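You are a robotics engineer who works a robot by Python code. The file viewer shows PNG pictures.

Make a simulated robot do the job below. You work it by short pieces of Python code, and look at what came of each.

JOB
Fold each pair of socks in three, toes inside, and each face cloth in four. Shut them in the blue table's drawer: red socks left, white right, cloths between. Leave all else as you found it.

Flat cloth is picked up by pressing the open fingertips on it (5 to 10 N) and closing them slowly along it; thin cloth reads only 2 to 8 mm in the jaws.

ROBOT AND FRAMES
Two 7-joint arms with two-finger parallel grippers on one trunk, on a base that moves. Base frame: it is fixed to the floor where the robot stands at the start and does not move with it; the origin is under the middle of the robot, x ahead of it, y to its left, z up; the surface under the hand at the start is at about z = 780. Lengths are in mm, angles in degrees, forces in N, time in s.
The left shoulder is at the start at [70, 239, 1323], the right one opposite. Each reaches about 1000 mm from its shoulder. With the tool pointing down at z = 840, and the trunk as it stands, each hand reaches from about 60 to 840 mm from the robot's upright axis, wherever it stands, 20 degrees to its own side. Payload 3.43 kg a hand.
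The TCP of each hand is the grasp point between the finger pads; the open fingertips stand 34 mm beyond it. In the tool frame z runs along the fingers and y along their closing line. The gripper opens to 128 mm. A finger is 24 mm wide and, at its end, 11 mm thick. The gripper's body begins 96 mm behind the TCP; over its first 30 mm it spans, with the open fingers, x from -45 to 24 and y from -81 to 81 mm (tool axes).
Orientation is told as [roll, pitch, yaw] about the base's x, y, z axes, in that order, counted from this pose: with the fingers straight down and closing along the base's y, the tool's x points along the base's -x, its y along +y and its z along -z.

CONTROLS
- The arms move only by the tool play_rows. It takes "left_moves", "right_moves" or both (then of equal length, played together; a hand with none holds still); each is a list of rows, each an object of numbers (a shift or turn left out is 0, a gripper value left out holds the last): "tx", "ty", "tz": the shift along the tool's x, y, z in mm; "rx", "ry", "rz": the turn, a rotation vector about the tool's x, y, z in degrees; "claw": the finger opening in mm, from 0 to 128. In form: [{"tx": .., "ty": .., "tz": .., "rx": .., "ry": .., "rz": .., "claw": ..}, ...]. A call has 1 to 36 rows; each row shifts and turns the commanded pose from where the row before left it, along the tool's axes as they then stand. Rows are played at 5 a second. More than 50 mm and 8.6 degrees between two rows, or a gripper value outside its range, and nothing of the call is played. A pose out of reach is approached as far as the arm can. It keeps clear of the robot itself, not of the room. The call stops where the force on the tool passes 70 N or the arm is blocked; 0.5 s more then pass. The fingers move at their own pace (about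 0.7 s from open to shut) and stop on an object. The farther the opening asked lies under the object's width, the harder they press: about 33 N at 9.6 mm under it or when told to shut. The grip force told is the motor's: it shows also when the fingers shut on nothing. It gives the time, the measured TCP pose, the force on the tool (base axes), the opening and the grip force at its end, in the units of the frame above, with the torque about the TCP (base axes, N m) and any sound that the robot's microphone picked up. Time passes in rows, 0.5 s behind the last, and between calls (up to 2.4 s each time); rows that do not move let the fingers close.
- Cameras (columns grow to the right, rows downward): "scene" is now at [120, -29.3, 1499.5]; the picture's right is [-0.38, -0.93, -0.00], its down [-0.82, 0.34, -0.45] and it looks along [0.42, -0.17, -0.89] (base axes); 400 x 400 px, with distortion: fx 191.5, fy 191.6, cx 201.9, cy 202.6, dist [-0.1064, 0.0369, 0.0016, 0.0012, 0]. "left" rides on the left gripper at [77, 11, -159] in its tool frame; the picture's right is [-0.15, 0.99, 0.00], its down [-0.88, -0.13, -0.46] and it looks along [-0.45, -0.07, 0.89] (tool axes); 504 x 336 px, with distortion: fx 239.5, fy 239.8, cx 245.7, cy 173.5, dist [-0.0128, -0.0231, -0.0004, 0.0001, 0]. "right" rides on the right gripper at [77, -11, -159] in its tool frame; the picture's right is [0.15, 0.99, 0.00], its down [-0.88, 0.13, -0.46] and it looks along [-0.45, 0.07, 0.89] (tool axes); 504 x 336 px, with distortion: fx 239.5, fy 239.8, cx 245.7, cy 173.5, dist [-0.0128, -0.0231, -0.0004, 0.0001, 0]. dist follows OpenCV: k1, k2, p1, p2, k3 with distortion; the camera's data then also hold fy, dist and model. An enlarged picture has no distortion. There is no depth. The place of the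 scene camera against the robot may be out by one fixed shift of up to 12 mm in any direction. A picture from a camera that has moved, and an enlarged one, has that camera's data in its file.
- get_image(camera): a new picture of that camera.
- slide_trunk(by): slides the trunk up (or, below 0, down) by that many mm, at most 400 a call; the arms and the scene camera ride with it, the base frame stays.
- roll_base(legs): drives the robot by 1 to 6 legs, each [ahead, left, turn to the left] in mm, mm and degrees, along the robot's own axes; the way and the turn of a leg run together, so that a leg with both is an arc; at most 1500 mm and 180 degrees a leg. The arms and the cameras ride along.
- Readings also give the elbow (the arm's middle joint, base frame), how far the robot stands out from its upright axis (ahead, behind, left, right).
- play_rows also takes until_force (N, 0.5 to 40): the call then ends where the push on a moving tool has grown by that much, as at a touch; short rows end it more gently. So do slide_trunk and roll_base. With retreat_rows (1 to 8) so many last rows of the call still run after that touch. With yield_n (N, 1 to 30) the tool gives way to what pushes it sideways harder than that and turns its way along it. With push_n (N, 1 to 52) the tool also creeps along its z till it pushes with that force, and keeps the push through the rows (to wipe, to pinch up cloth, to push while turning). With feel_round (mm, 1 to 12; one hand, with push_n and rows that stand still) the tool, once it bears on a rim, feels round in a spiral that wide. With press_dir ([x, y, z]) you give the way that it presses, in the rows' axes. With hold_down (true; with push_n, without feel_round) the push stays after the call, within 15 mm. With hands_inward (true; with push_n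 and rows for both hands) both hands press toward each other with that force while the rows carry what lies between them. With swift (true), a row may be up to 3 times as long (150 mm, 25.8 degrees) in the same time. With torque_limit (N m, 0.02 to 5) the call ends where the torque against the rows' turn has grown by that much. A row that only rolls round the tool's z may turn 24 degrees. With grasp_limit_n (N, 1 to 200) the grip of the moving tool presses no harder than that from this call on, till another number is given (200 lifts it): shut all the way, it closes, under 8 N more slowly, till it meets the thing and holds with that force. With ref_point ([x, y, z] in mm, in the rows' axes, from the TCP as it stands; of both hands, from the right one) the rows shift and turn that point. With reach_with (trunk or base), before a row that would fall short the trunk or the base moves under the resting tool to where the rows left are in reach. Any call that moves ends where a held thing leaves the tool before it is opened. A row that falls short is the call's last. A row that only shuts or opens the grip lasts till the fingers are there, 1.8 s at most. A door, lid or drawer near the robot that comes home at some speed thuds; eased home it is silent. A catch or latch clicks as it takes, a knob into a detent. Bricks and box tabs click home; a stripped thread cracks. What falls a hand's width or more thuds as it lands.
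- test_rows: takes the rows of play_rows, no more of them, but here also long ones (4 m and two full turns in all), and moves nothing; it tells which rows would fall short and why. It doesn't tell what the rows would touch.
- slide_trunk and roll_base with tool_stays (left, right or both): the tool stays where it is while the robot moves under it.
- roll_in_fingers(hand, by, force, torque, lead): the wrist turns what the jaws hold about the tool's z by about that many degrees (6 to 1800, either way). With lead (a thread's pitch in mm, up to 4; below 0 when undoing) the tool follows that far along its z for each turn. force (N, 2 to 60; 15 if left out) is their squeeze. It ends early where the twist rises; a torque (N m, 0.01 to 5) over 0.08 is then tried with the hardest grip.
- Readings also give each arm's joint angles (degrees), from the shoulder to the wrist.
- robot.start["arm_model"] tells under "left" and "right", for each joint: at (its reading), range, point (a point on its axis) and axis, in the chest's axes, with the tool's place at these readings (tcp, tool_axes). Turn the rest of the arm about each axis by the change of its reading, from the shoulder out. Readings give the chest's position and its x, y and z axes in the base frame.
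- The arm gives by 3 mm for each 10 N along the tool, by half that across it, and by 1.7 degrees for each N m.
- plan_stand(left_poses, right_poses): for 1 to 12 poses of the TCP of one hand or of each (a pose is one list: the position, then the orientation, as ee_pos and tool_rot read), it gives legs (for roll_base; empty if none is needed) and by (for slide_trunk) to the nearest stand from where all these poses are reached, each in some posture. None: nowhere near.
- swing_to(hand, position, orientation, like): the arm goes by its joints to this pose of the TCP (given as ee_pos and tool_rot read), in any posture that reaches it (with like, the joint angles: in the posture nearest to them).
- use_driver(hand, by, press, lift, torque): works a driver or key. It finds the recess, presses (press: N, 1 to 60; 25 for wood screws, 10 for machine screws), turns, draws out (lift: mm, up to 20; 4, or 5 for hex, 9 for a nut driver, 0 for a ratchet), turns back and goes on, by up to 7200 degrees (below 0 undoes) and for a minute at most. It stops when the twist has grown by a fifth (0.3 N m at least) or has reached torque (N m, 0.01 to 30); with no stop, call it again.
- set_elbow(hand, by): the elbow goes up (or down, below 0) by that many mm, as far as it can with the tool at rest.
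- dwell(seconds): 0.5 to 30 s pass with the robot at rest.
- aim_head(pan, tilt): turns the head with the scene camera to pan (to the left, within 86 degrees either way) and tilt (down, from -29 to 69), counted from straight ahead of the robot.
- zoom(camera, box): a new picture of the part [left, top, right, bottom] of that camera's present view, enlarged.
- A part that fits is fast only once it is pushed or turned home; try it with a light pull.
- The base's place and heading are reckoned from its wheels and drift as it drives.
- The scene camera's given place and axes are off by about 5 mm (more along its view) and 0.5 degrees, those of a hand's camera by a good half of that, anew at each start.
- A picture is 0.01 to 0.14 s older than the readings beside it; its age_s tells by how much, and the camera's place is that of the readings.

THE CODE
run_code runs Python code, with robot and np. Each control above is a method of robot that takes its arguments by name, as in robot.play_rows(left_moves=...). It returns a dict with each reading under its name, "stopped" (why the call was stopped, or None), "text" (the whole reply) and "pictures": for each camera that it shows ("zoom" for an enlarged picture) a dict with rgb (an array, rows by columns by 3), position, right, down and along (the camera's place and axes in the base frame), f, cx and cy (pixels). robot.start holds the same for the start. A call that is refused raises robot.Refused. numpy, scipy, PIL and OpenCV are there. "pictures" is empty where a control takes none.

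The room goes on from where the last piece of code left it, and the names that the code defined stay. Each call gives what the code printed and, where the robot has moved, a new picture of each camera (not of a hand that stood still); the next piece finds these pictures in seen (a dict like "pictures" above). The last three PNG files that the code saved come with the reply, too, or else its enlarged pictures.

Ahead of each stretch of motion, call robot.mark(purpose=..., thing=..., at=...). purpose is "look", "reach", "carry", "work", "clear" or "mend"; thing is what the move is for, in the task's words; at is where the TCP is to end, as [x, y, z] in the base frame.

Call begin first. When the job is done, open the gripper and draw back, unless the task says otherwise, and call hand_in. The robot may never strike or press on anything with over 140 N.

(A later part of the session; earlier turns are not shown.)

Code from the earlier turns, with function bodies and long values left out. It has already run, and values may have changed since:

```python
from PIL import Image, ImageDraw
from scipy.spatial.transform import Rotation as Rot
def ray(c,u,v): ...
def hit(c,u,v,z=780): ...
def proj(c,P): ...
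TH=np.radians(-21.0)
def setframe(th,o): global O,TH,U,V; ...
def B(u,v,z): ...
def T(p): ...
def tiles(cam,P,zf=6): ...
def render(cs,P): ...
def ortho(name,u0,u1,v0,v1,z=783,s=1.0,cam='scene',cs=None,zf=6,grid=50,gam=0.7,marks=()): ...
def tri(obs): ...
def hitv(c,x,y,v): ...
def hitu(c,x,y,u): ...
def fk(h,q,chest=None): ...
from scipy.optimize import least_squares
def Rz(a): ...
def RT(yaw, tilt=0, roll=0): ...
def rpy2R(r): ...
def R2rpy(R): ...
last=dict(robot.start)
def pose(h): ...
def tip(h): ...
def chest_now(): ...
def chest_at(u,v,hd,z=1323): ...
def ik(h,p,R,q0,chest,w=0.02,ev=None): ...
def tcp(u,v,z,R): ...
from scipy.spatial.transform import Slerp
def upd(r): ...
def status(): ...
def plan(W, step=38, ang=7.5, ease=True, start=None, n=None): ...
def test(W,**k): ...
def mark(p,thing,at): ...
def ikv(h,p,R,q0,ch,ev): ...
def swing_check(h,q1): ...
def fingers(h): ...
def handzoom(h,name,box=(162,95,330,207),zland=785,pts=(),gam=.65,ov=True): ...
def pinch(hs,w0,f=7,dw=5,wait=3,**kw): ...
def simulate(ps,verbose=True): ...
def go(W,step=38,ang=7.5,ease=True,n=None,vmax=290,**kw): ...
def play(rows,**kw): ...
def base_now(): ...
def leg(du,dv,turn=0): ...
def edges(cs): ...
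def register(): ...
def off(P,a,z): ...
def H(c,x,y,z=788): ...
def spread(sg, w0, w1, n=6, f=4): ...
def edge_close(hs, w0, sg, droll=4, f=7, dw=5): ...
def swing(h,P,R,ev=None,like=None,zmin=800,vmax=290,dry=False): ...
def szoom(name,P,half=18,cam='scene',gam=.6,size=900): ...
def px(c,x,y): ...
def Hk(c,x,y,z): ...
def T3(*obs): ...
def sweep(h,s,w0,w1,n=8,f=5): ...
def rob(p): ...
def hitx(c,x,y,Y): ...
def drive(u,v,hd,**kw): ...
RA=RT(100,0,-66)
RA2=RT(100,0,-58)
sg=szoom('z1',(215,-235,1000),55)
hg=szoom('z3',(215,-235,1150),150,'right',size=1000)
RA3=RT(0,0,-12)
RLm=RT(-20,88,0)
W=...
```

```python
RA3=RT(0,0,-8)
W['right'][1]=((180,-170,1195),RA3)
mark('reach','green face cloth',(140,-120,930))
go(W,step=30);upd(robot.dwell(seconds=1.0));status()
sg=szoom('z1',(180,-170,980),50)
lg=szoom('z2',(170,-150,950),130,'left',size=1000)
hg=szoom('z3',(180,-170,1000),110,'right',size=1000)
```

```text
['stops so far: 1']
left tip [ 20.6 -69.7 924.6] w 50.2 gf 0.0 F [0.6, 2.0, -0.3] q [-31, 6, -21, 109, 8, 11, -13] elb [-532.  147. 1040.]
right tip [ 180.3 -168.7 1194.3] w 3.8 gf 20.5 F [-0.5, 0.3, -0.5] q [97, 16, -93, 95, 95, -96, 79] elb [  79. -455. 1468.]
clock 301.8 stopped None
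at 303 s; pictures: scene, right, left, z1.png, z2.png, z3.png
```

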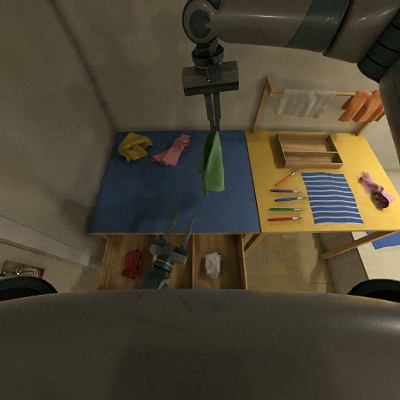

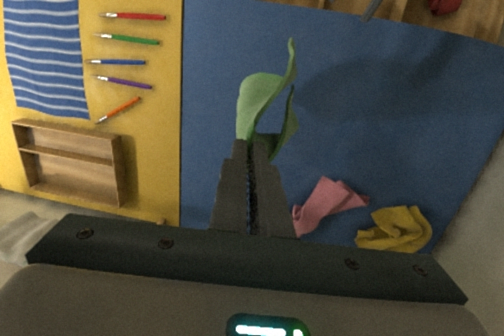

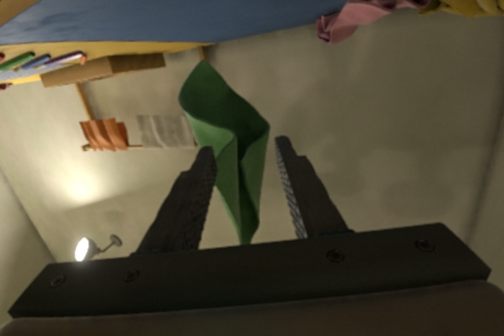

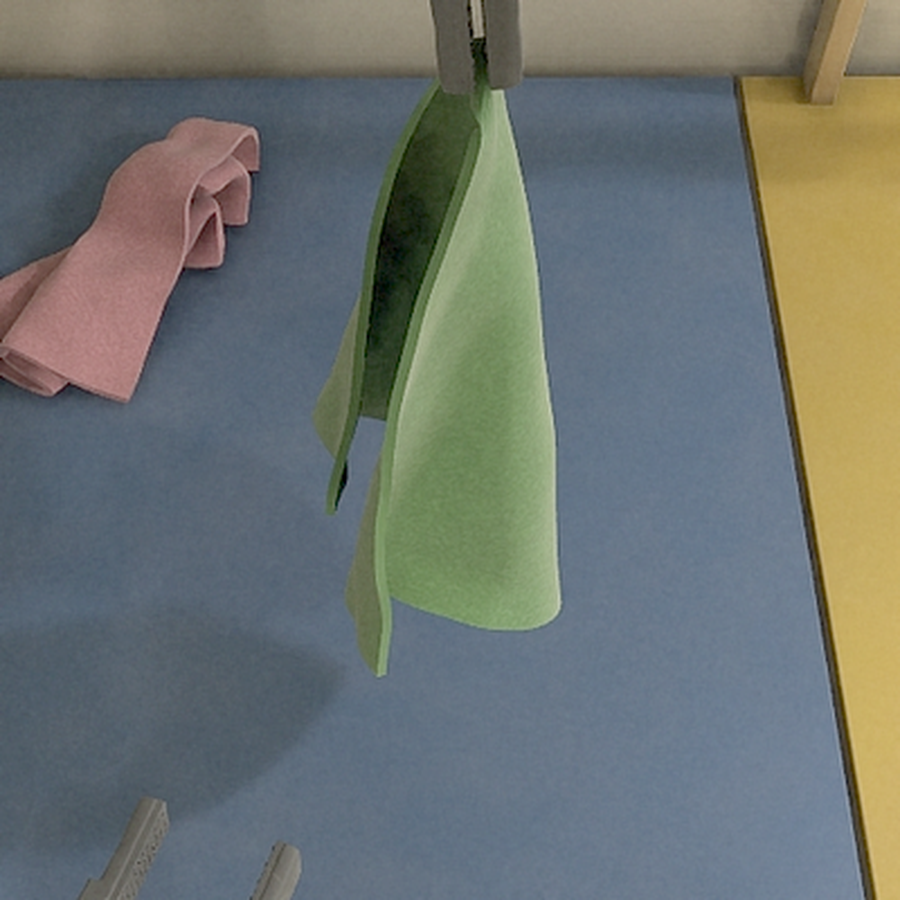

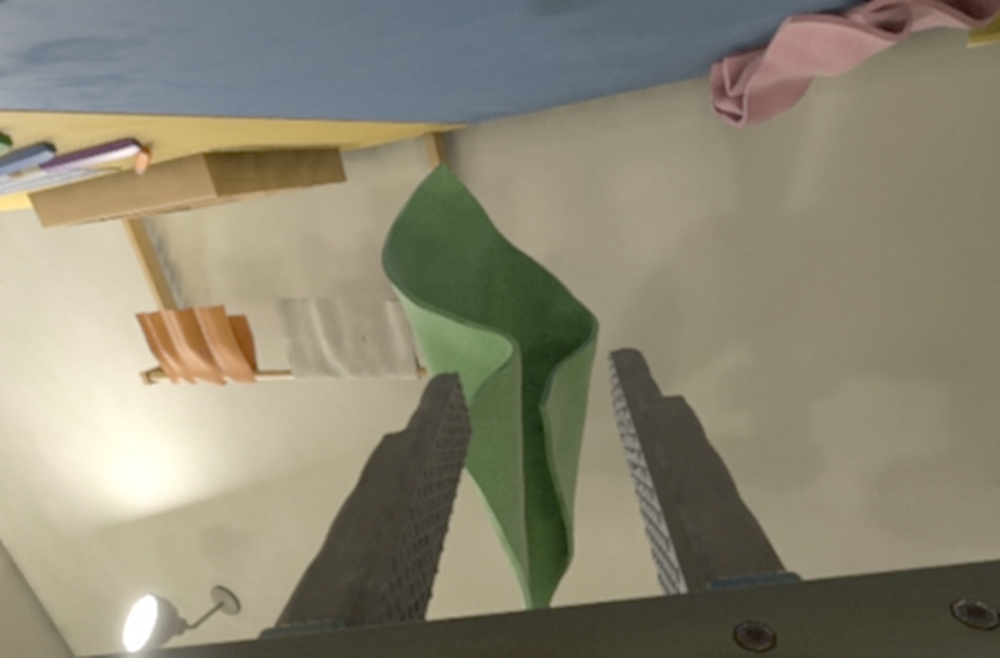

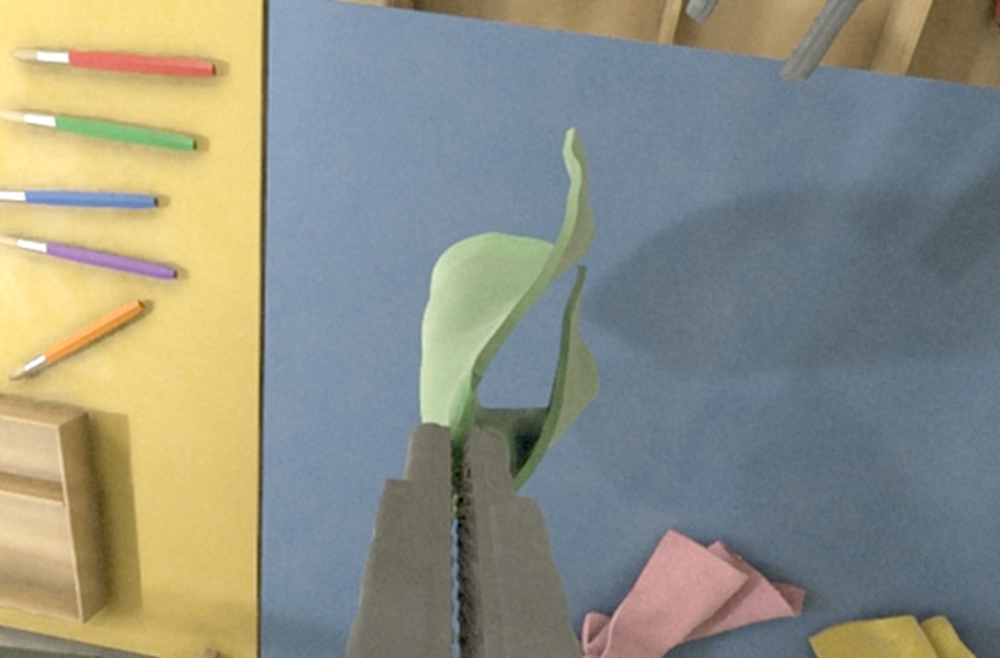

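```python
print('R',T3((sg,381,675),(hg,571,128)),T3((sg,381,675),(hg,571,128),(lg,468,403)))
print('L',T3((sg,331,513),(hg,582,266)),T3((sg,331,513),(hg,582,266),(lg,541,405)))
print('Rbulge',T3((sg,346,600),(hg,593,235),(lg,518,345)))
print('Lfold',T3((sg,314,418),(hg,599,382),(lg,598,325)))
print('far',Hk(lg,442,167,815),Hk(lg,442,167,800))
lg2=szoom('z2',(110,-135,945),50,'left',size=1000)
```

```text
R (array([  74.1, -144.7,  967.9]), array([6., 6.])) (array([  78.3, -141.9,  958. ]), array([ 3.4, 10. ,  6.8]))
L (array([ 137.4, -124.2,  997.8]), array([6.9, 6.9])) (array([ 142.1, -123.2,  985.7]), array([7.1, 8.2, 2.1]))
Rbulge (array([ 126.4, -124.1,  941.6]), array([2.2, 2.8, 1.3]))
Lfold (array([ 212.3, -104.2,  957.8]), array([8.1, 7.4, 4.2]))
far [1084.9 -674.8  815. ] [1556.4 -933.6  800. ]
at 306 s; pictures: z2.png
```

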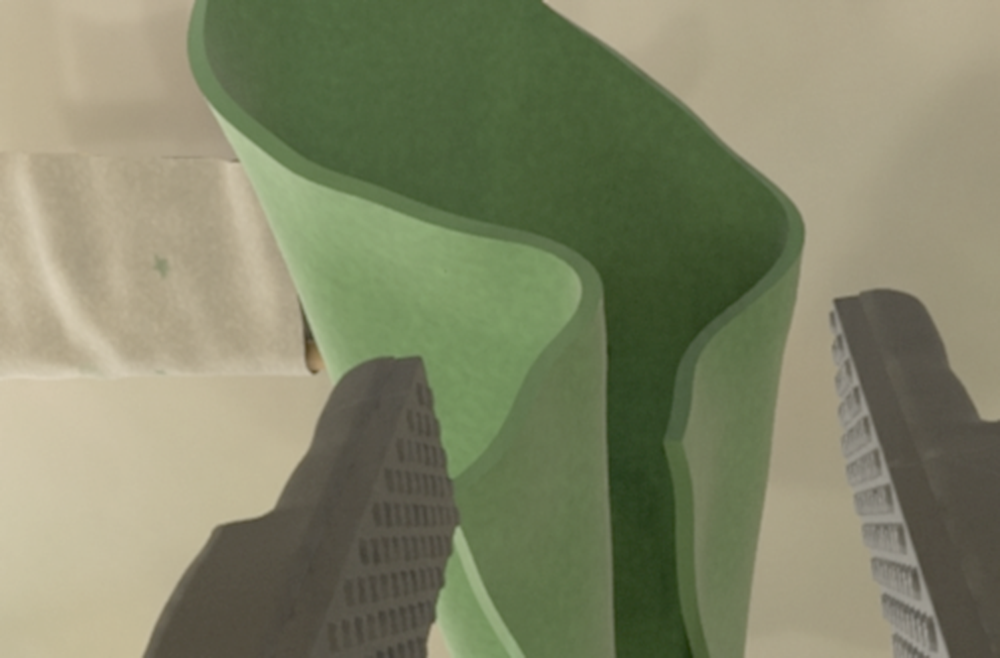

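```python
sg=szoom('z1',(110,-135,1000),50)
lg=szoom('z2',(110,-135,945),60,'left',size=1000)
hg=szoom('z3',(130,-140,980),70,'right',size=1000)
im=Image.open('z1.png');d=ImageDraw.Draw(im)
for h in ('left','right'):
    for F in fingers(h): d.line([tuple(x) for x in (proj(sg,F)+.5)*sg['k']-.5],fill=(255,0,0))
im.save('z1.png')
```

```text
at 309 s; pictures: z2.png, z3.png, z1.png
```

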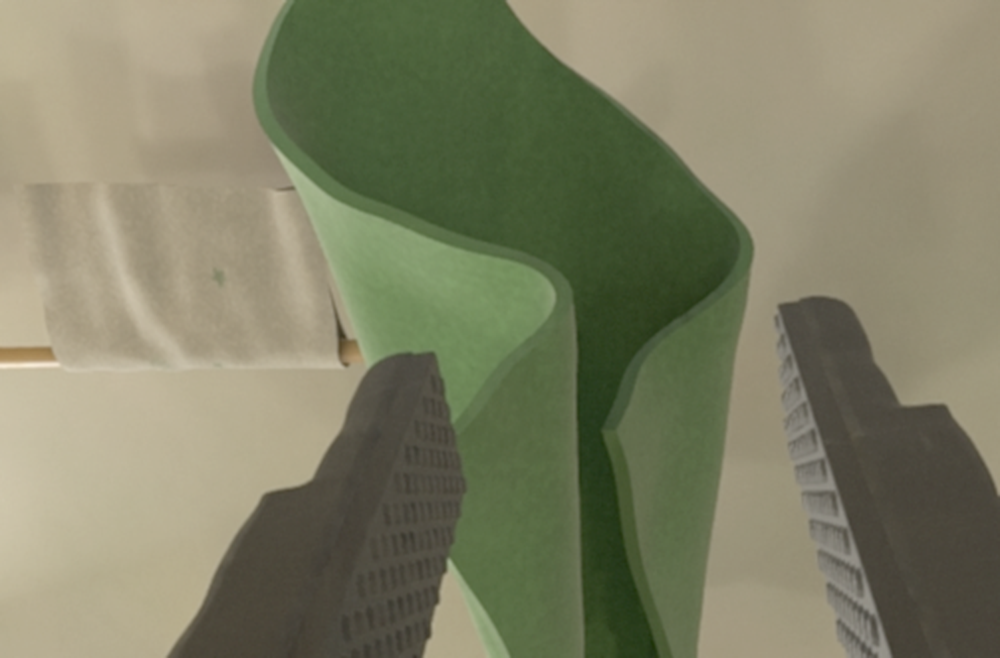

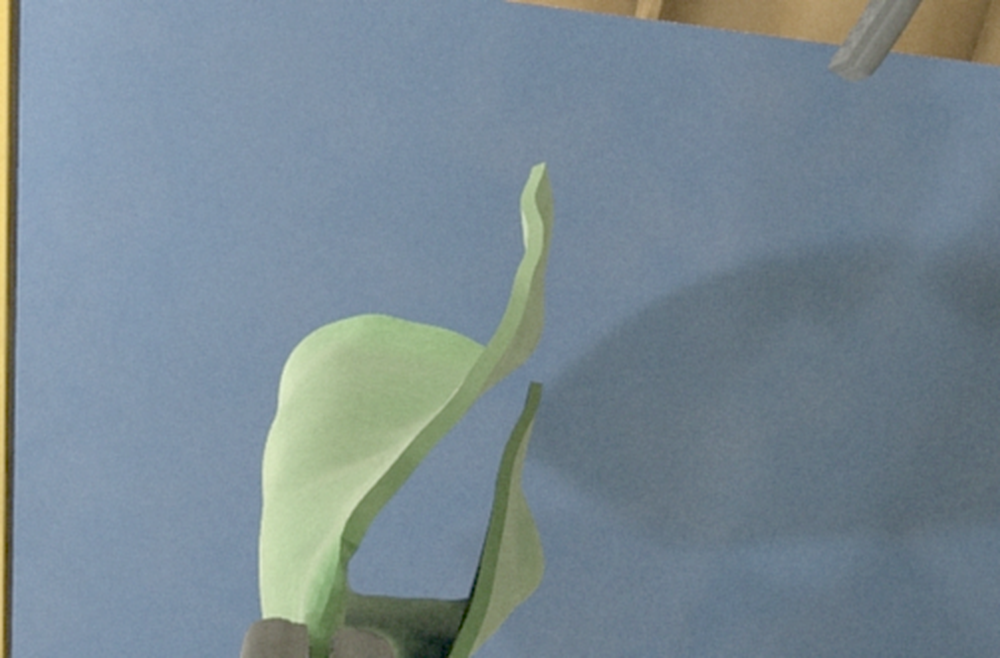

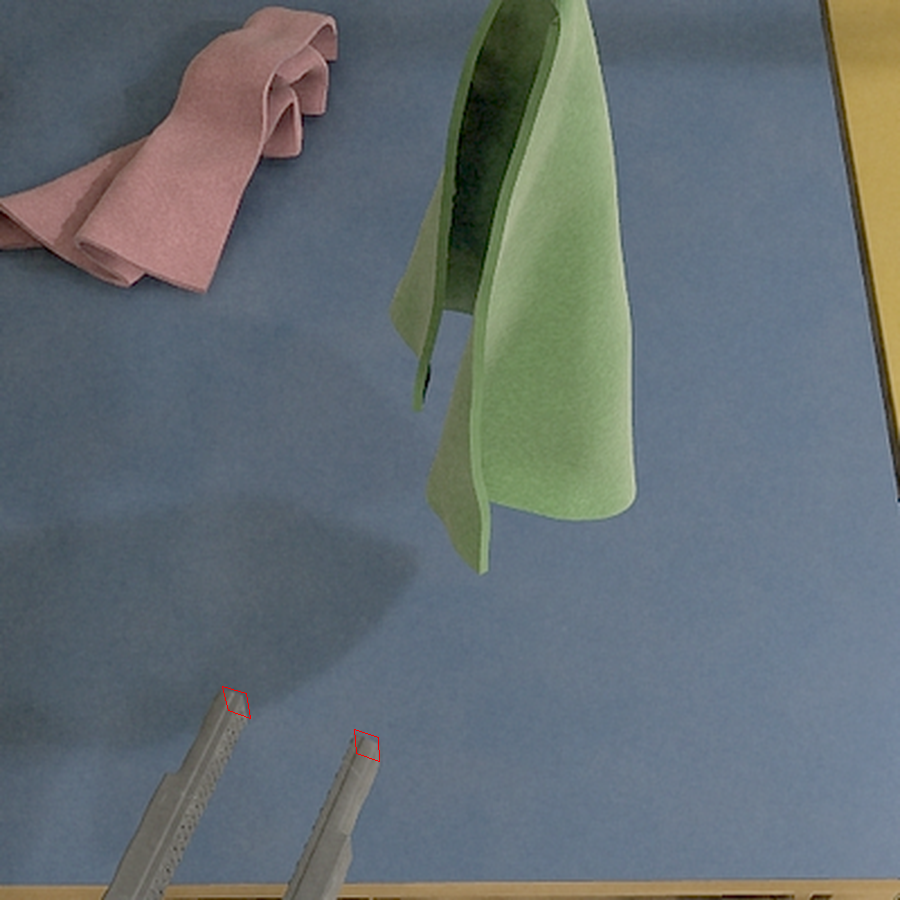

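```python
print('R',T3((sg,484,573),(hg,539,166)),T3((sg,484,573),(hg,539,166),(lg,400,480)))
print('L',T3((sg,418,409),(hg,535,384)),T3((sg,418,409),(hg,535,384),(lg,610,431)),T3((sg,418,409),(lg,610,431)))
print('Rbulge',T3((sg,428,495),(hg,542,335),(lg,565,285)))
for z in (940,950,960,970): print(z,Hk(sg,484,573,z),Hk(hg,539,166,z),(proj(lg,B(*Hk(sg,484,573,z)))*lg['k']).round())
```

```text
R (array([  75. , -142.8,  963.1]), array([6.5, 6.5])) (array([  73.2, -144.3,  966.5]), array([4.9, 8.3, 3.6]))
L (array([ 141. , -122.1,  990. ]), array([1.1, 1.1])) (array([ 142. , -123. ,  985.8]), array([2.6, 0.8, 2.4])) (array([ 142.9, -123.2,  985.8]), array([2.4, 2.4]))
Rbulge (array([ 128. , -123.6,  939.9]), array([1.4, 2.5, 1.2]))
940 [  87.1 -150.   940. ] [  74.3 -135.4  940. ] [397. 344.]
950 [  81.5 -149.7  950. ] [  74.9 -135.8  950. ] [396. 394.]
960 [  75.9 -149.4  960. ] [  75.6 -136.2  960. ] [395. 444.]
970 [  70.3 -149.1  970. ] [  76.2 -136.6  970. ] [394. 494.]
at 309 s; pictures: none, as the robot has not moved
```

```python
RLm=RT(2,88,0)
go({'left':[((30,-130,960),RT(-2,88,0),50),((55,-146,968),RLm)]},step=25);status()
lg=szoom('z2',(80,-145,965),55,'left',size=1000)
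sg=szoom('z1',(80,-145,965),25)
```

```text
['stops so far: 1']
left tip [  55.3 -145.3  967.2] w 50.2 gf 0.0 F [0.3, 2.3, -1.1] q [-23, -5, -39, 103, 72, 38, -89] elb [-482.   51. 1021.]
right tip [ 180.3 -169.4 1194.3] w 3.8 gf 20.3 F [-0.1, 0.6, 0.0] q [97, 16, -93, 95, 95, -96, 79] elb [  79. -455. 1468.]
clock 313.4 stopped None
at 314 s; pictures: scene, left, z2.png, z1.png
```

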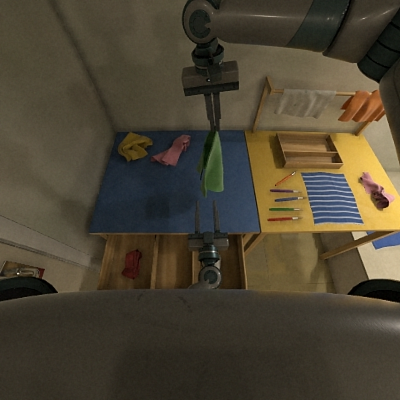

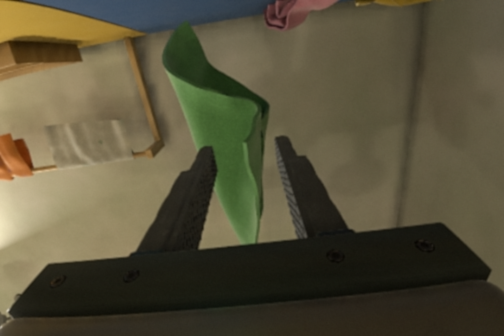

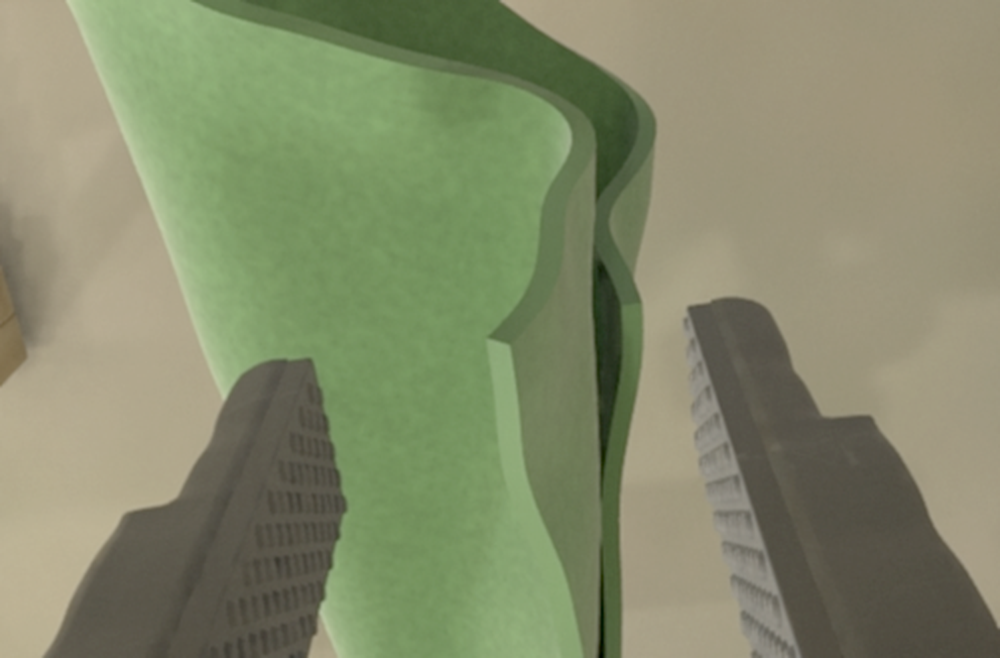

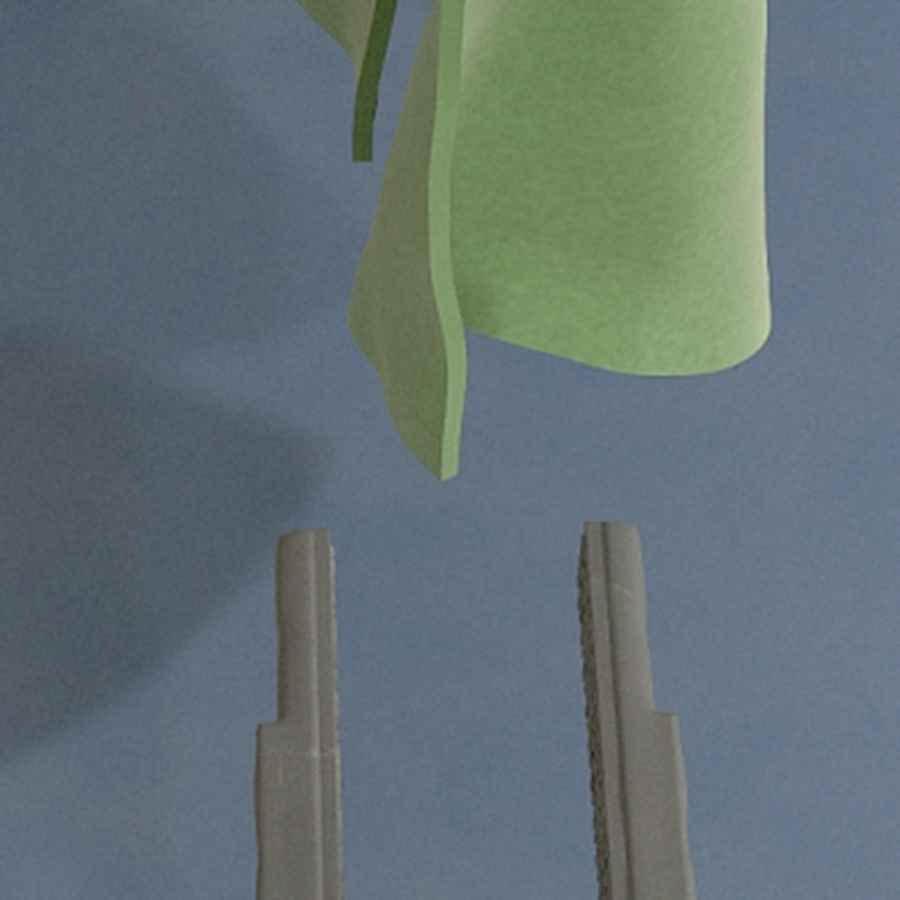

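```python
Rc,e=T3((sg,449,477),(lg,499,341));print(Rc,e)
go({'left':[((Rc[0]+28,Rc[1]+3,Rc[2]+5),RLm)]},step=18)
play({'left':[{'claw':30},{'claw':12},{'claw':0},{}]});status()
sg=szoom('z1',(90,-145,965),25)
lg=szoom('z2',(90,-145,965),55,'left',size=1000)
```

```text
[  73.9 -145.   964.7] [0.3 0.3]
['stops so far: 1']
['stops so far: 1']
left tip [ 102.3 -141.9  969.8] w 2.8 gf 32.9 F [-0.6, 2.1, -0.8] q [-18, -6, -37, 102, 79, 37, -93] elb [-441.   49. 1009.]
right tip [ 180.3 -169.4 1194.3] w 3.8 gf 20.0 F [-0.1, 0.9, -0.1] q [97, 16, -93, 95, 95, -96, 79] elb [  79. -455. 1469.]
clock 317.0 stopped None
at 318 s; pictures: scene, left, z1.png, z2.png
```

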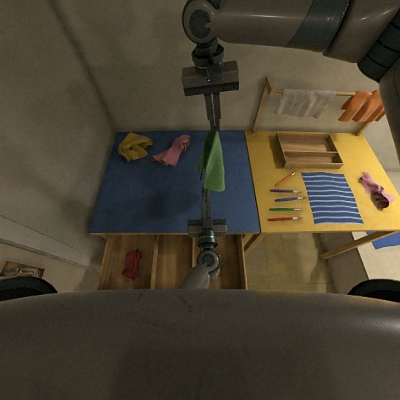

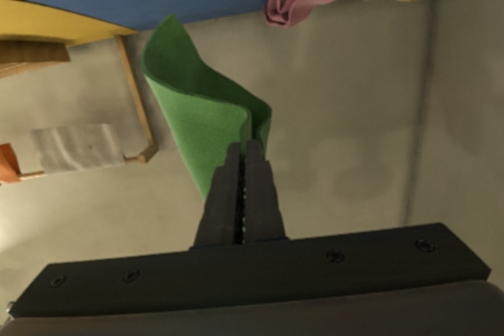

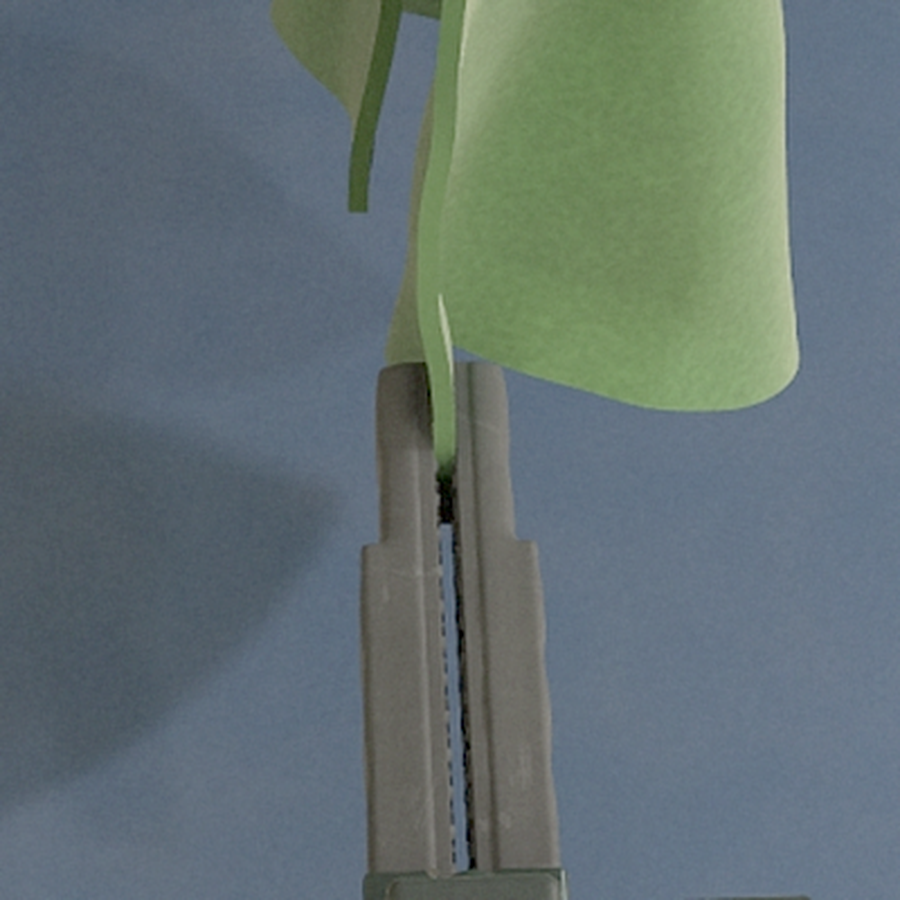

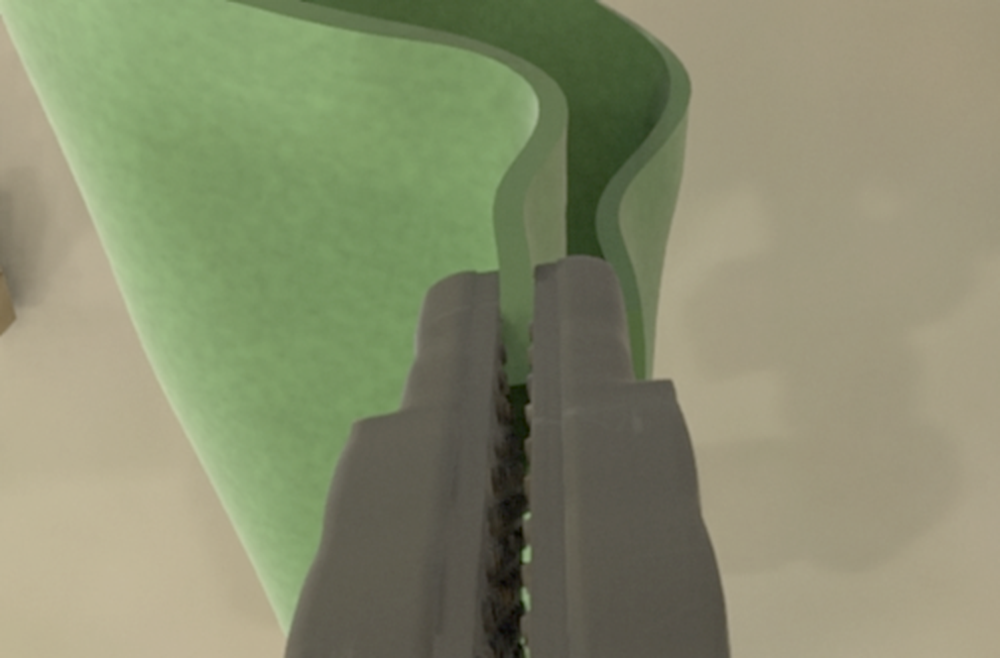

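```python
def RW(R,fwd):
    A=Rz(np.degrees(TH));return A@Rot.from_euler('y',-fwd,degrees=True).as_matrix()@A.T@R
def mid(Ra,Rb,s=.5): return Slerp([0,1],Rot.from_matrix([Ra,Rb]))(s).as_matrix()
vc=-130
for tr,fw in ((-45,40),(-45,25),(-35,25)):
    RLs=RW(RT(-90,24),fw);RRs=RW(RT(-90,tr),fw)
    W={'left':[((125,-55,1005),mid(pose('left')[1],RLs)),((150,vc+117,1085),RLs)],'right':[((168,-232,1155),mid(pose('right')[1],RRs)),((150,vc-117,1085),RRs)]}
    print(tr,fw);test(W,step=25)
```

```text
-45 40
rows 14
 sim left err 49.3 elbow v max 405 min z 1001 end [   2.  373. 1464.] q [102, 40, -147, 134, 164, 48, -126]
 sim right err 0.0 elbow v max -475 min z 1271 end [-151. -722. 1271.] q [49, 60, -73, 125, 53, -29, 142]
left hand would fall short: row 12, 13, 14 (row 12: joint 3, 5 at its end (1 is at the shoulder); short by 18.0 mm and 7.0 degrees; another posture of the arm reaches the last pose; with reach_with the robot looks for a place from which the rows are in reach)
-45 25
rows 15
 sim left err 85.1 elbow v max 393 min z 1000 end [  -2.  371. 1492.] q [107, 40, -147, 123, 164, 20, -113]
 sim right err 0.0 elbow v max -471 min z 1305 end [-118. -716. 1305.] q [61, 59, -81, 120, 77, -34, 136]
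left hand would fall short: row 11, 12, 13, 14, 15 (row 11: joint 3, 5 at its end (1 is at the shoulder); short by 10.0 mm and 4.0 degrees; another posture of the arm reaches the last pose; with reach_with the robot looks for a place from which the rows are in reach)
-35 25
rows 15
 sim left err 85.1 elbow v max 393 min z 1000 end [  -2.  371. 1492.] q [107, 40, -147, 123, 164, 20, -113]
 sim right err 0.0 elbow v max -471 min z 1308 end [ -96. -703. 1308.] q [64, 56, -81, 125, 62, -47, 154]
left hand would fall short: row 11, 12, 13, 14, 15 (row 11: joint 3, 5 at its end (1 is at the shoulder); short by 10.0 mm and 4.0 degrees; another posture of the arm reaches the last pose; with reach_with the robot looks for a place from which the rows are in reach)
at 318 s; pictures: scene
```

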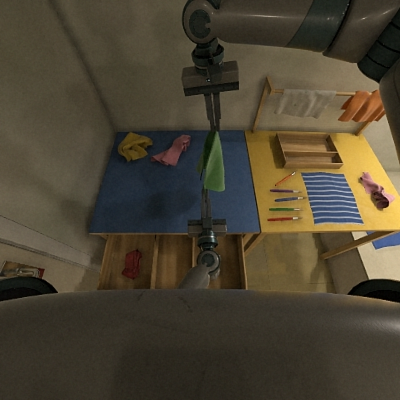

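```python
RLs=RW(RT(-90,24),40);RRs=RW(RT(-90,-45),35)
def trace(W,h,**k):
    rows,ps=plan(W,**k);X,Ri,Ci=ps[h];q=np.array(last[h+'_joint angles'],float);ch=chest_now()
    for i in range(1,len(X)):
        q,e,pts=ik(h,X[i],Ri[i],q,ch);print(i,q.round().astype(int),round(e,1),pts[3].round())
Rr0=pose('right')[1]
W={'left':[((106,-130,974),RT(-22,84)),((120,-85,998),RT(-42,66)),((150,vc+117,1085),RLs)],'right':[((178,-180,1190),mid(Rr0,RRs,.15)),((170,-222,1160),mid(Rr0,RRs,.5)),((150,vc-117,1085),RRs)]}
trace(W,'left',step=25);test(W,step=25)
```

```text
1 [-18  -4 -36 104  84  32 -97] 0.0 [-442.   65. 1007.]
2 [ -17    1  -36  108   97   27 -105] 0.0 [-436.  104. 1003.]
3 [ -13   10  -40  111  111   26 -112] 0.0 [-409.  163. 1000.]
4 [  -8   18  -44  114  123   27 -116] 0.0 [-373.  221. 1007.]
5 [  -2   25  -50  117  136   32 -122] 0.0 [-330.  270. 1021.]
6 [   4   31  -54  121  148   35 -125] 0.0 [-289.  312. 1044.]
7 [  11   37  -58  123  159   37 -128] 0.0 [-251.  348. 1072.]
8 [  24   44  -71  125  164   39 -121] 0.0 [-191.  387. 1124.]
9 [  40   48  -87  126  164   41 -114] 0.0 [-134.  407. 1183.]
10 [  53   49 -100  127  164   43 -112] 0.0 [ -94.  412. 1232.]
11 [  67   48 -114  129  164   46 -109] 0.0 [ -56.  408. 1285.]
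12 [  79   45 -127  130  164   48 -107] 0.0 [ -22.  393. 1340.]
13 [  90   40 -138  131  164   49 -104] 0.0 [   6.  370. 1396.]
14 [  99   34 -147  132  164   51 -102] 0.3 [  27.  339. 1449.]
15 [ 100   36 -147  133  164   49 -110] 15.4 [  18.  351. 1455.]
16 [ 101   38 -147  133  164   48 -117] 30.9 [  10.  362. 1459.]
17 [ 102   39 -147  133  164   48 -123] 43.2 [   5.  369. 1463.]
18 [ 102   40 -147  134  164   48 -126] 49.3 [   2.  373. 1464.]
rows 18
 sim left err 49.3 elbow v max 412 min z 1000 end [   2.  373. 1464.] q [102, 40, -147, 134, 164, 48, -126]
 sim right err 0.0 elbow v max -462 min z 1284 end [-139. -721. 1284.] q [54, 60, -76, 124, 61, -31, 140]
left hand would fall short: row 15, 16, 17 (row 15: joint 3, 5 at its end (1 is at the shoulder); short by 13.0 mm and 7.0 degrees; another posture of the arm reaches the last pose; with reach_with the robot looks for a place from which the rows are in reach)
at 318 s; pictures: scene
```

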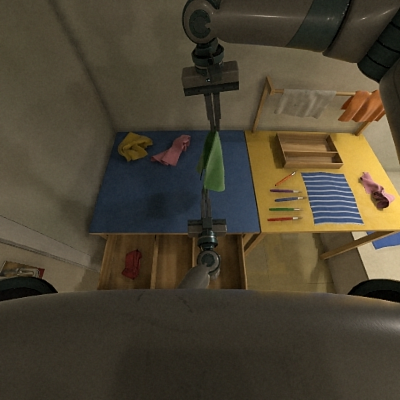

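```python
def tip_ik(h,P,q0,fixed,w=.05):
    ch=chest_now();q0=np.array(q0,float).copy();free=[i for i in range(7) if i not in fixed]
    for i,v in fixed.items(): q0[i]=v
    def f(x):
        q=q0.copy();q[free]=x;pts,R=fk(h,q,ch);return np.r_[T(pts[7]+34*R[:,2])-P,w*(x-q0[free])]
    s=least_squares(f,q0[free]);q=q0.copy();q[free]=s.x;pts,R=fk(h,q,ch);return q,R,T(pts)
def yptr(R): return T(B(0,0,0)+R[:,2]).round(2),T(B(0,0,0)+R[:,0]).round(2)
ql=np.array(last['left_joint angles'])
for q5,q6,q7 in [(70,-18,-93),(50,-20,-80),(40,-22,-75)]:
    q1,R1,pts=tip_ik('left',np.array([115,-115,980]),ql,{4:q5,5:q6,6:q7});o=swing_check('left',q1)
    print(q1.round(),yptr(R1),pts[3].round(),np.linalg.norm(o[:,:3]-tip('right'),axis=1).round())
    rows,ps=plan({'left':[((150,vc+117,1085),RLs)]},start={'left':(np.array([115,-115,980.]),R1,0)},step=25)
    X,Ri,_=ps['left'];q=q1;E=[]
    for i in range(1,len(X)):
        q,e,pts=ik('left',X[i],Ri[i],q,chest_now());E.append(pts[3][1])
    print('   end',q.round(),round(e,1),np.round(E))
print(o)
```

```text
[-17.   5. -17. 111.  70. -18. -93.] (array([ 0.82, -0.56, -0.04]), array([ 0.19,  0.34, -0.92])) [-430.  139. 1002.] [239. 231. 224. 219. 217. 216. 218. 223. 231.]
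   end [ 13.  13. -12. 135.  29. -98. -67.] 0.0 [121. 112. 117. 129. 146. 164. 181. 193. 198.]
[-17.   5. -17. 114.  50. -20. -80.] (array([ 0.83, -0.55, -0.11]), array([ 0.19,  0.46, -0.87])) [-431.  137. 1002.] [239. 221. 208. 199. 196. 197. 204. 215. 231.]
   end [ 14.  15. -14. 135.  29. -97. -64.] 0.0 [128. 126. 134. 147. 164. 180. 196. 207. 212.]
[-17.   4. -18. 116.  40. -22. -75.] (array([ 0.83, -0.53, -0.14]), array([ 0.2 ,  0.53, -0.82])) [-431.  135. 1002.] [239. 216. 199. 188. 185. 187. 197. 211. 231.]
   end [ 14.  16. -15. 135.  30. -96. -63.] 0.0 [131. 136. 149. 166. 185. 203. 215. 220.]
[[  99. -140.  972. -441.   51. 1009. -170. -150.  981.]
 [ 109. -141.  992. -440.   61. 1007. -160. -128.  982.]
 [ 115. -144. 1008. -439.   71. 1005. -151. -105.  984.]
 [ 118. -146. 1018. -437.   82. 1004. -142.  -83.  987.]
 [ 119. -147. 1021. -436.   92. 1003. -134.  -60.  992.]
 [ 119. -146. 1019. -435.  103. 1003. -127.  -37.  997.]
 [ 118. -141. 1010. -434.  113. 1002. -121.  -15. 1003.]
 [ 117. -131.  997. -432.  124. 1002. -115.    7. 1011.]
 [ 115. -115.  980. -431.  135. 1002. -110.   29. 1019.]]
at 318 s; pictures: none, as the robot has not moved
```

```python
mark('work','green face cloth',(150,vc+117,1085))
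q1,R1,pts=tip_ik('left',np.array([115,-115,980]),ql,{4:70,5:-18,6:-93})
r=upd(robot.swing_to(hand='left',position=tcp(115,-115,980,R1).tolist(),orientation=R2rpy(R1).tolist(),like=q1.tolist()));status()
assert last['left_joint angles'][5]<0
Rl0=pose('left')[1];Rr0=pose('right')[1]
W={'left':[((130,-52,1020),mid(Rl0,RLs)),((150,vc+117,1085),RLs)],'right':[((168,-225,1155),mid(Rr0,RRs)),((150,vc-117,1085),RRs)]}
go(W,step=25);status()
sg=szoom('z1',(160,vc,960),60)
```

```text
Traceback (most recent call last):
  File "code99", line 3, in <module>
    r=upd(robot.swing_to(hand='left',position=tcp(115,-115,980,R1).tolist(),orientation=R2rpy(R1).tolist(),like=q1.tolist()));status()
          ~~~~~~~~~~~~~~^^^^^^^^^^^^^^^^^^^^^^^^^^^^^^^^^^^^^^^^^^^^^^^^^^^^^^^^^^^^^^^^^^^^^^^^^^^^^^^^^^^^^^^^^^^^^^^^^^^^
Refused: it found no way there; nothing moved
at 318 s; pictures: scene
```

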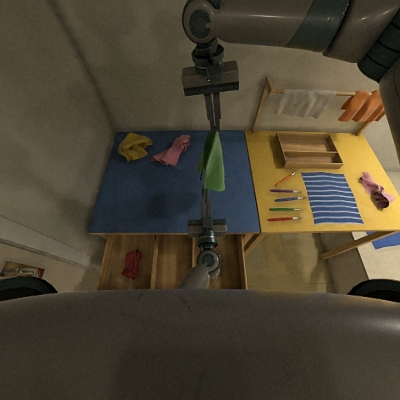

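```python
def joint_rows(h,q1,n):
    q0=np.array(last[h+'_joint angles'],float);ch=chest_now();rows=[];pp,Rp=fk(h,q0,ch)
    for s in np.linspace(0,1,n+1)[1:]:
        p,R=fk(h,q0+s*(q1-q0),ch);t=Rp.T@(p[7]-pp[7]);rv=np.degrees(Rot.from_matrix(Rp.T@R).as_rotvec())
        rows.append({k:round(float(x),3) for k,x in zip(('tx','ty','tz','rx','ry','rz'),np.r_[t,rv])});pp,Rp=p,R
    return rows
rows=joint_rows('left',q1,8);print(rows[0],rows[-1])
print(robot.test_rows(left_moves=rows)['text'])
play({'left':rows});status()
```

```text
{'tx': -5.117, 'ty': 4.071, 'tz': 9.759, 'rx': 4.454, 'ry': -1.828, 'rz': 2.218} {'tx': 5.106, 'ty': 4.075, 'tz': -7.561, 'rx': 4.75, 'ry': 0.382, 'rz': 3.111}
every row is in reach
['stops so far: 1']
left tip [ 118.1 -115.5  978. ] w 2.8 gf 33.4 F [0.5, 0.4, -0.4] q [-3, 27, -45, 111, 115, 14, -121] elb [-337.  283. 1028.]
right tip [ 180.4 -168.1 1194.3] w 3.8 gf 20.2 F [-0.3, 0.5, -0.3] q [97, 16, -93, 95, 95, -96, 79] elb [  79. -455. 1469.]
clock 320.4 stopped None
at 321 s; pictures: scene, left
```

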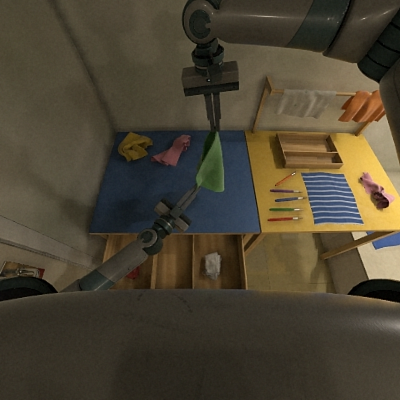

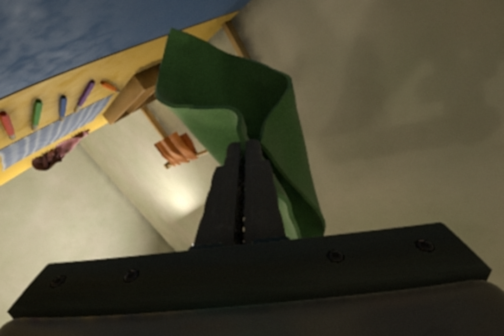

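```python
def sim_rows(h,rows,q=None,show=True):
    q=np.array(last[h+'_joint angles'] if q is None else q,float);ch=chest_now();pts,R=fk(h,q,ch);p=pts[7]
    for r in rows:
        t=np.array([r.get(k,0) for k in('tx','ty','tz')]);rv=np.radians([r.get(k,0) for k in('rx','ry','rz')])
        for j in range(2):
            q,e,P=ik(h,p+R@t*(j+1)/2,R@Rot.from_rotvec(rv*(j+1)/2).as_matrix(),q,ch)
        p=p+R@t;R=R@Rot.from_rotvec(rv).as_matrix()
        if show: print(q.round().astype(int),round(e,1),P[3].round(),T(p+34*R[:,2]).round())
    return q
X,Rl=pose('left');q=np.array(last['left_joint angles']);ch=chest_now()
for ev in (260,235,210,185,160,135):
    q,e,pts=ikv('left',X,Rl,q,ch,ev);print(ev,q.round(),round(e,1),pts[3].round())
try:
    q2,e,pts=ikv('left',X,Rl,q1,ch,150);print(q2.round(),e);print(swing_check('left',q2))
except Exception as ex: print(ex)
```

```text
260 [  -7.   23.  -39.  111.  127.    9. -137.] 0.0 [-357.  260. 1018.]
235 [  -9.   19.  -33.  111.  160.    6. -172.] 0.0 [-377.  236. 1011.]
210 [  -9.   19.  -33.  111.  159.    6. -172.] 0.1 [-377.  236. 1011.]
185 [  -9.   19.  -33.  111.  159.    6. -172.] 0.2 [-377.  236. 1011.]
160 [  -9.   19.  -33.  111.  159.    6. -172.] 0.3 [-377.  236. 1011.]
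135 [  -9.   19.  -33.  111.  159.    6. -172.] 0.4 [-377.  235. 1011.]
[-16.   6. -18. 111.  67. -16. -89.] 3.470332355425769e-13
[[ 115. -114.  980. -336.  285. 1027. -107.   39.  993.]
 [ 117. -121.  996. -346.  269. 1020. -104.   34.  995.]
 [ 118. -125. 1007. -357.  252. 1015. -102.   31.  996.]
 [ 119. -128. 1014. -367.  235. 1010. -100.   29.  997.]
 [ 119. -130. 1016. -378.  218. 1006.  -99.   28.  998.]
 [ 120. -129. 1013. -389.  201. 1004.  -98.   29.  997.]
 [ 120. -127. 1006. -400.  184. 1002.  -99.   31.  996.]
 [ 119. -122.  994. -412.  167. 1001. -101.   33.  994.]
 [ 118. -115.  978. -423.  150. 1002. -104.   37.  991.]]
at 321 s; pictures: none, as the robot has not moved
```

```python
mark('mend','green face cloth',tip('left'))
try:
    r=upd(robot.swing_to(hand='left',position=X.tolist(),orientation=R2rpy(Rl).tolist(),like=q2.tolist()));print(r['stopped'])
except robot.Refused as ex: print('refused',ex)
status()
```

```text
refused it found no way there; nothing moved
left tip [ 118.1 -115.5  978. ] w 2.8 gf 33.4 F [0.5, 0.4, -0.4] q [-3, 27, -45, 111, 115, 14, -121] elb [-337.  283. 1028.]
right tip [ 180.4 -168.1 1194.3] w 3.8 gf 20.2 F [-0.3, 0.5, -0.3] q [97, 16, -93, 95, 95, -96, 79] elb [  79. -455. 1469.]
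clock 320.4 stopped None
at 321 s; pictures: scene
```

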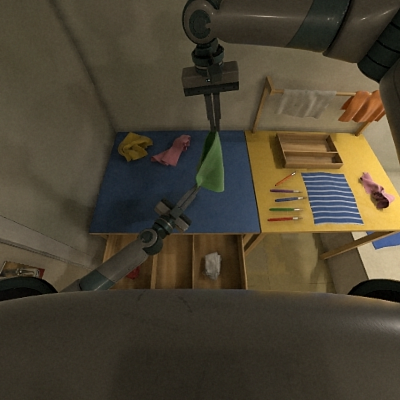

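```python
def pitch(R,a):
    z=R[:,2];ax=np.cross(z,[0,0,1.]);ax/=np.linalg.norm(ax);return Rot.from_rotvec(ax*np.radians(a)).as_matrix()@R
R2=pitch(Rl,16);P2=tip('left')+[0,0,38]
W={'left':[(P2,R2)]};trace(W,'left')
go(W);status()
X,Rl=pose('left');q=np.array(last['left_joint angles'])
for ev in (260,235,210,185,160):
    q,e,pts=ikv('left',X,Rl,q,ch,ev);print(ev,q.round(),round(e,1),pts[3].round())
```

```text
1 [  -9   19  -34  109  109    3 -122] 0.0 [-377.  236. 1011.]
2 [ -15    8  -20  107  115  -14 -135] 0.0 [-417.  160. 1002.]
3 [ -16    2  -14  105  120  -24 -143] 0.0 [-426.  117. 1001.]
4 [ -16    0  -12  103  122  -27 -146] 0.0 [-426.  104. 1001.]
['stops so far: 1']
left tip [ 117.2 -116.9 1015.3] w 2.8 gf 33.4 F [0.5, 1.2, -0.9] q [-17, -4, -8, 104, 115, -32, -142] elb [-434.   75. 1004.]
right tip [ 180.1 -168.7 1194.4] w 3.8 gf 20.3 F [-0.3, 0.6, -0.1] q [97, 16, -93, 95, 95, -96, 79] elb [  79. -455. 1469.]
clock 322.6 stopped None
260 [ -13.   10.  -24.  103.  153.  -18. -172.] 0.4 [-403.  174. 1001.]
235 [ -13.   10.  -24.  103.  153.  -18. -172.] 0.3 [-403.  174. 1001.]
210 [ -13.   10.  -24.  103.  153.  -18. -172.] 0.2 [-403.  173. 1001.]
185 [ -13.   10.  -24.  103.  153.  -18. -172.] 0.1 [-403.  173. 1001.]
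160 [ -14.    8.  -21.  103.  145.  -20. -165.] 0.0 [-409.  160. 1000.]
at 323 s; pictures: scene, left
```

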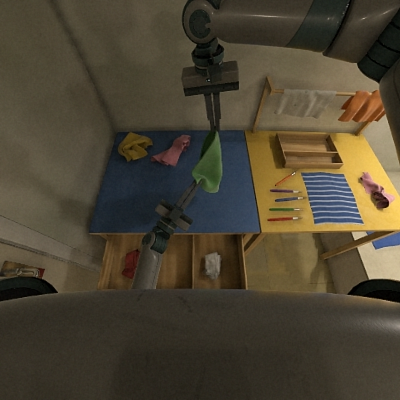

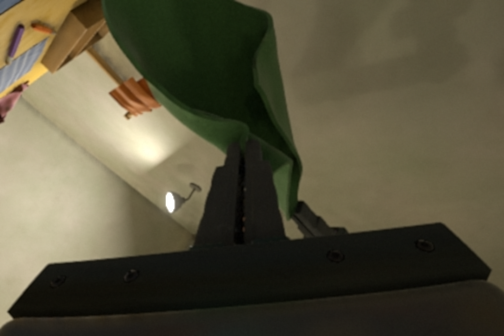

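```python
Rl0=pose('left')[1];Rr0=pose('right')[1]
for Rm in (mid(Rl0,RLs),RT(-58,72)):
    W={'left':[((132,-58,1040),Rm),((150,vc+117,1085),RLs)],'right':[((168,-225,1155),mid(Rr0,RRs)),((150,vc-117,1085),RRs)]}
    trace(W,'left',step=25);test(W,step=25)
```

```text
1 [ -17    0  -10  106  111  -28 -137] 0.0 [-429.  104. 1001.]
2 [ -15    7  -15  110  101  -20 -124] 0.0 [-418.  156. 1001.]
3 [ -15    7  -12  114   80  -25 -106] 0.0 [-418.  156. 1001.]
4 [-15   5  -8 118  67 -32 -96] 0.0 [-416.  145. 1000.]
5 [-14   4  -6 121  57 -40 -89] 0.0 [-408.  141.  998.]
6 [-12   4  -5 124  51 -47 -84] 0.0 [-395.  142.  996.]
7 [-10   5  -4 127  45 -54 -80] 0.0 [-378.  146.  995.]
8 [ -7   6  -4 130  40 -61 -77] 0.0 [-358.  153.  994.]
9 [ -4   7  -5 132  37 -68 -74] 0.0 [-335.  161.  994.]
10 [  0   8  -6 133  34 -76 -72] 0.0 [-308.  170.  996.]
11 [  4  10  -7 134  31 -83 -70] 0.0 [-278.  179. 1000.]
12 [  8  11  -9 135  30 -90 -69] 0.0 [-247.  186. 1007.]
13 [ 12  11 -11 135  29 -96 -68] 0.0 [-221.  191. 1015.]
14 [ 13  12 -12 135  28 -99 -67] 0.0 [-209.  193. 1019.]
rows 14
 sim left err 0.0 elbow v max 193 min z 994 end [-209.  193. 1019.] q [13, 12, -12, 135, 28, -99, -67]
 sim right err 0.0 elbow v max -473 min z 1285 end [-139. -721. 1285.] q [54, 60, -76, 124, 61, -30, 140]
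every row is in reach
1 [ -16    2  -12  106  111  -26 -132] 0.0 [-425.  118. 1000.]
2 [ -13   13  -20  111   99  -16 -109] 0.0 [-401.  197. 1004.]
3 [-13  12 -15 115  78 -26 -83] 0.0 [-398.  194. 1003.]
4 [-11  13 -11 117  69 -35 -69] 0.0 [-384.  201. 1003.]
5 [ -8  15 -10 119  66 -43 -58] 0.0 [-363.  216. 1005.]
6 [ -5  17  -9 120  66 -50 -50] 0.0 [-337.  236. 1009.]
7 [ -1  20  -9 120  67 -56 -43] 0.0 [-310.  255. 1016.]
8 [  1  22 -10 122  62 -60 -43] 0.0 [-296.  267. 1022.]
9 [  3  24 -12 124  58 -63 -43] 0.0 [-281.  278. 1028.]
10 [  6  25 -14 126  54 -66 -43] 0.0 [-266.  287. 1035.]
11 [  8  26 -16 128  49 -70 -43] 0.0 [-250.  295. 1042.]
12 [ 11  27 -18 130  45 -74 -44] 0.0 [-233.  301. 1049.]
13 [ 14  28 -21 132  41 -78 -45] 0.0 [-216.  305. 1056.]
14 [ 17  29 -24 134  37 -82 -46] 0.0 [-199.  307. 1063.]
15 [ 19  29 -26 135  34 -85 -47] 0.0 [-186.  308. 1069.]
16 [ 20  29 -28 135  33 -87 -48] 0.0 [-179.  308. 1072.]
rows 16
 sim left err 0.0 elbow v max 308 min z 1000 end [-179.  308. 1072.] q [20, 29, -28, 135, 33, -87, -48]
 sim right err 0.0 elbow v max -473 min z 1285 end [-139. -721. 1285.] q [54, 60, -76, 124, 61, -30, 140]
every row is in reach
at 326 s; pictures: scene
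```

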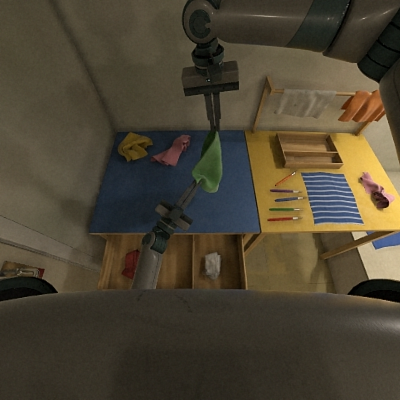

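```python
mark('work','green face cloth',(150,vc+117,1085))
W={'left':[((132,-58,1040),mid(Rl0,RLs)),((150,vc+117,1085),RLs)],'right':[((168,-225,1155),mid(Rr0,RRs)),((150,vc-117,1085),RRs)]}
go(W,step=25);status()
sg=szoom('z1',(160,vc,960),62)
```

```text
['stops so far: 1']
left tip [ 149.9  -13.4 1084.9] w 2.8 gf 32.6 F [0.1, -0.6, -0.5] q [14, 17, -16, 136, 30, -95, -61] elb [-206.  229. 1030.]
right tip [ 149.7 -248.1 1085.5] w 3.6 gf 19.6 F [-0.7, -3.0, -0.9] q [54, 60, -77, 125, 60, -30, 142] elb [-139. -724. 1287.]
clock 329.3 stopped None
at 330 s; pictures: scene, right, left, z1.png
```

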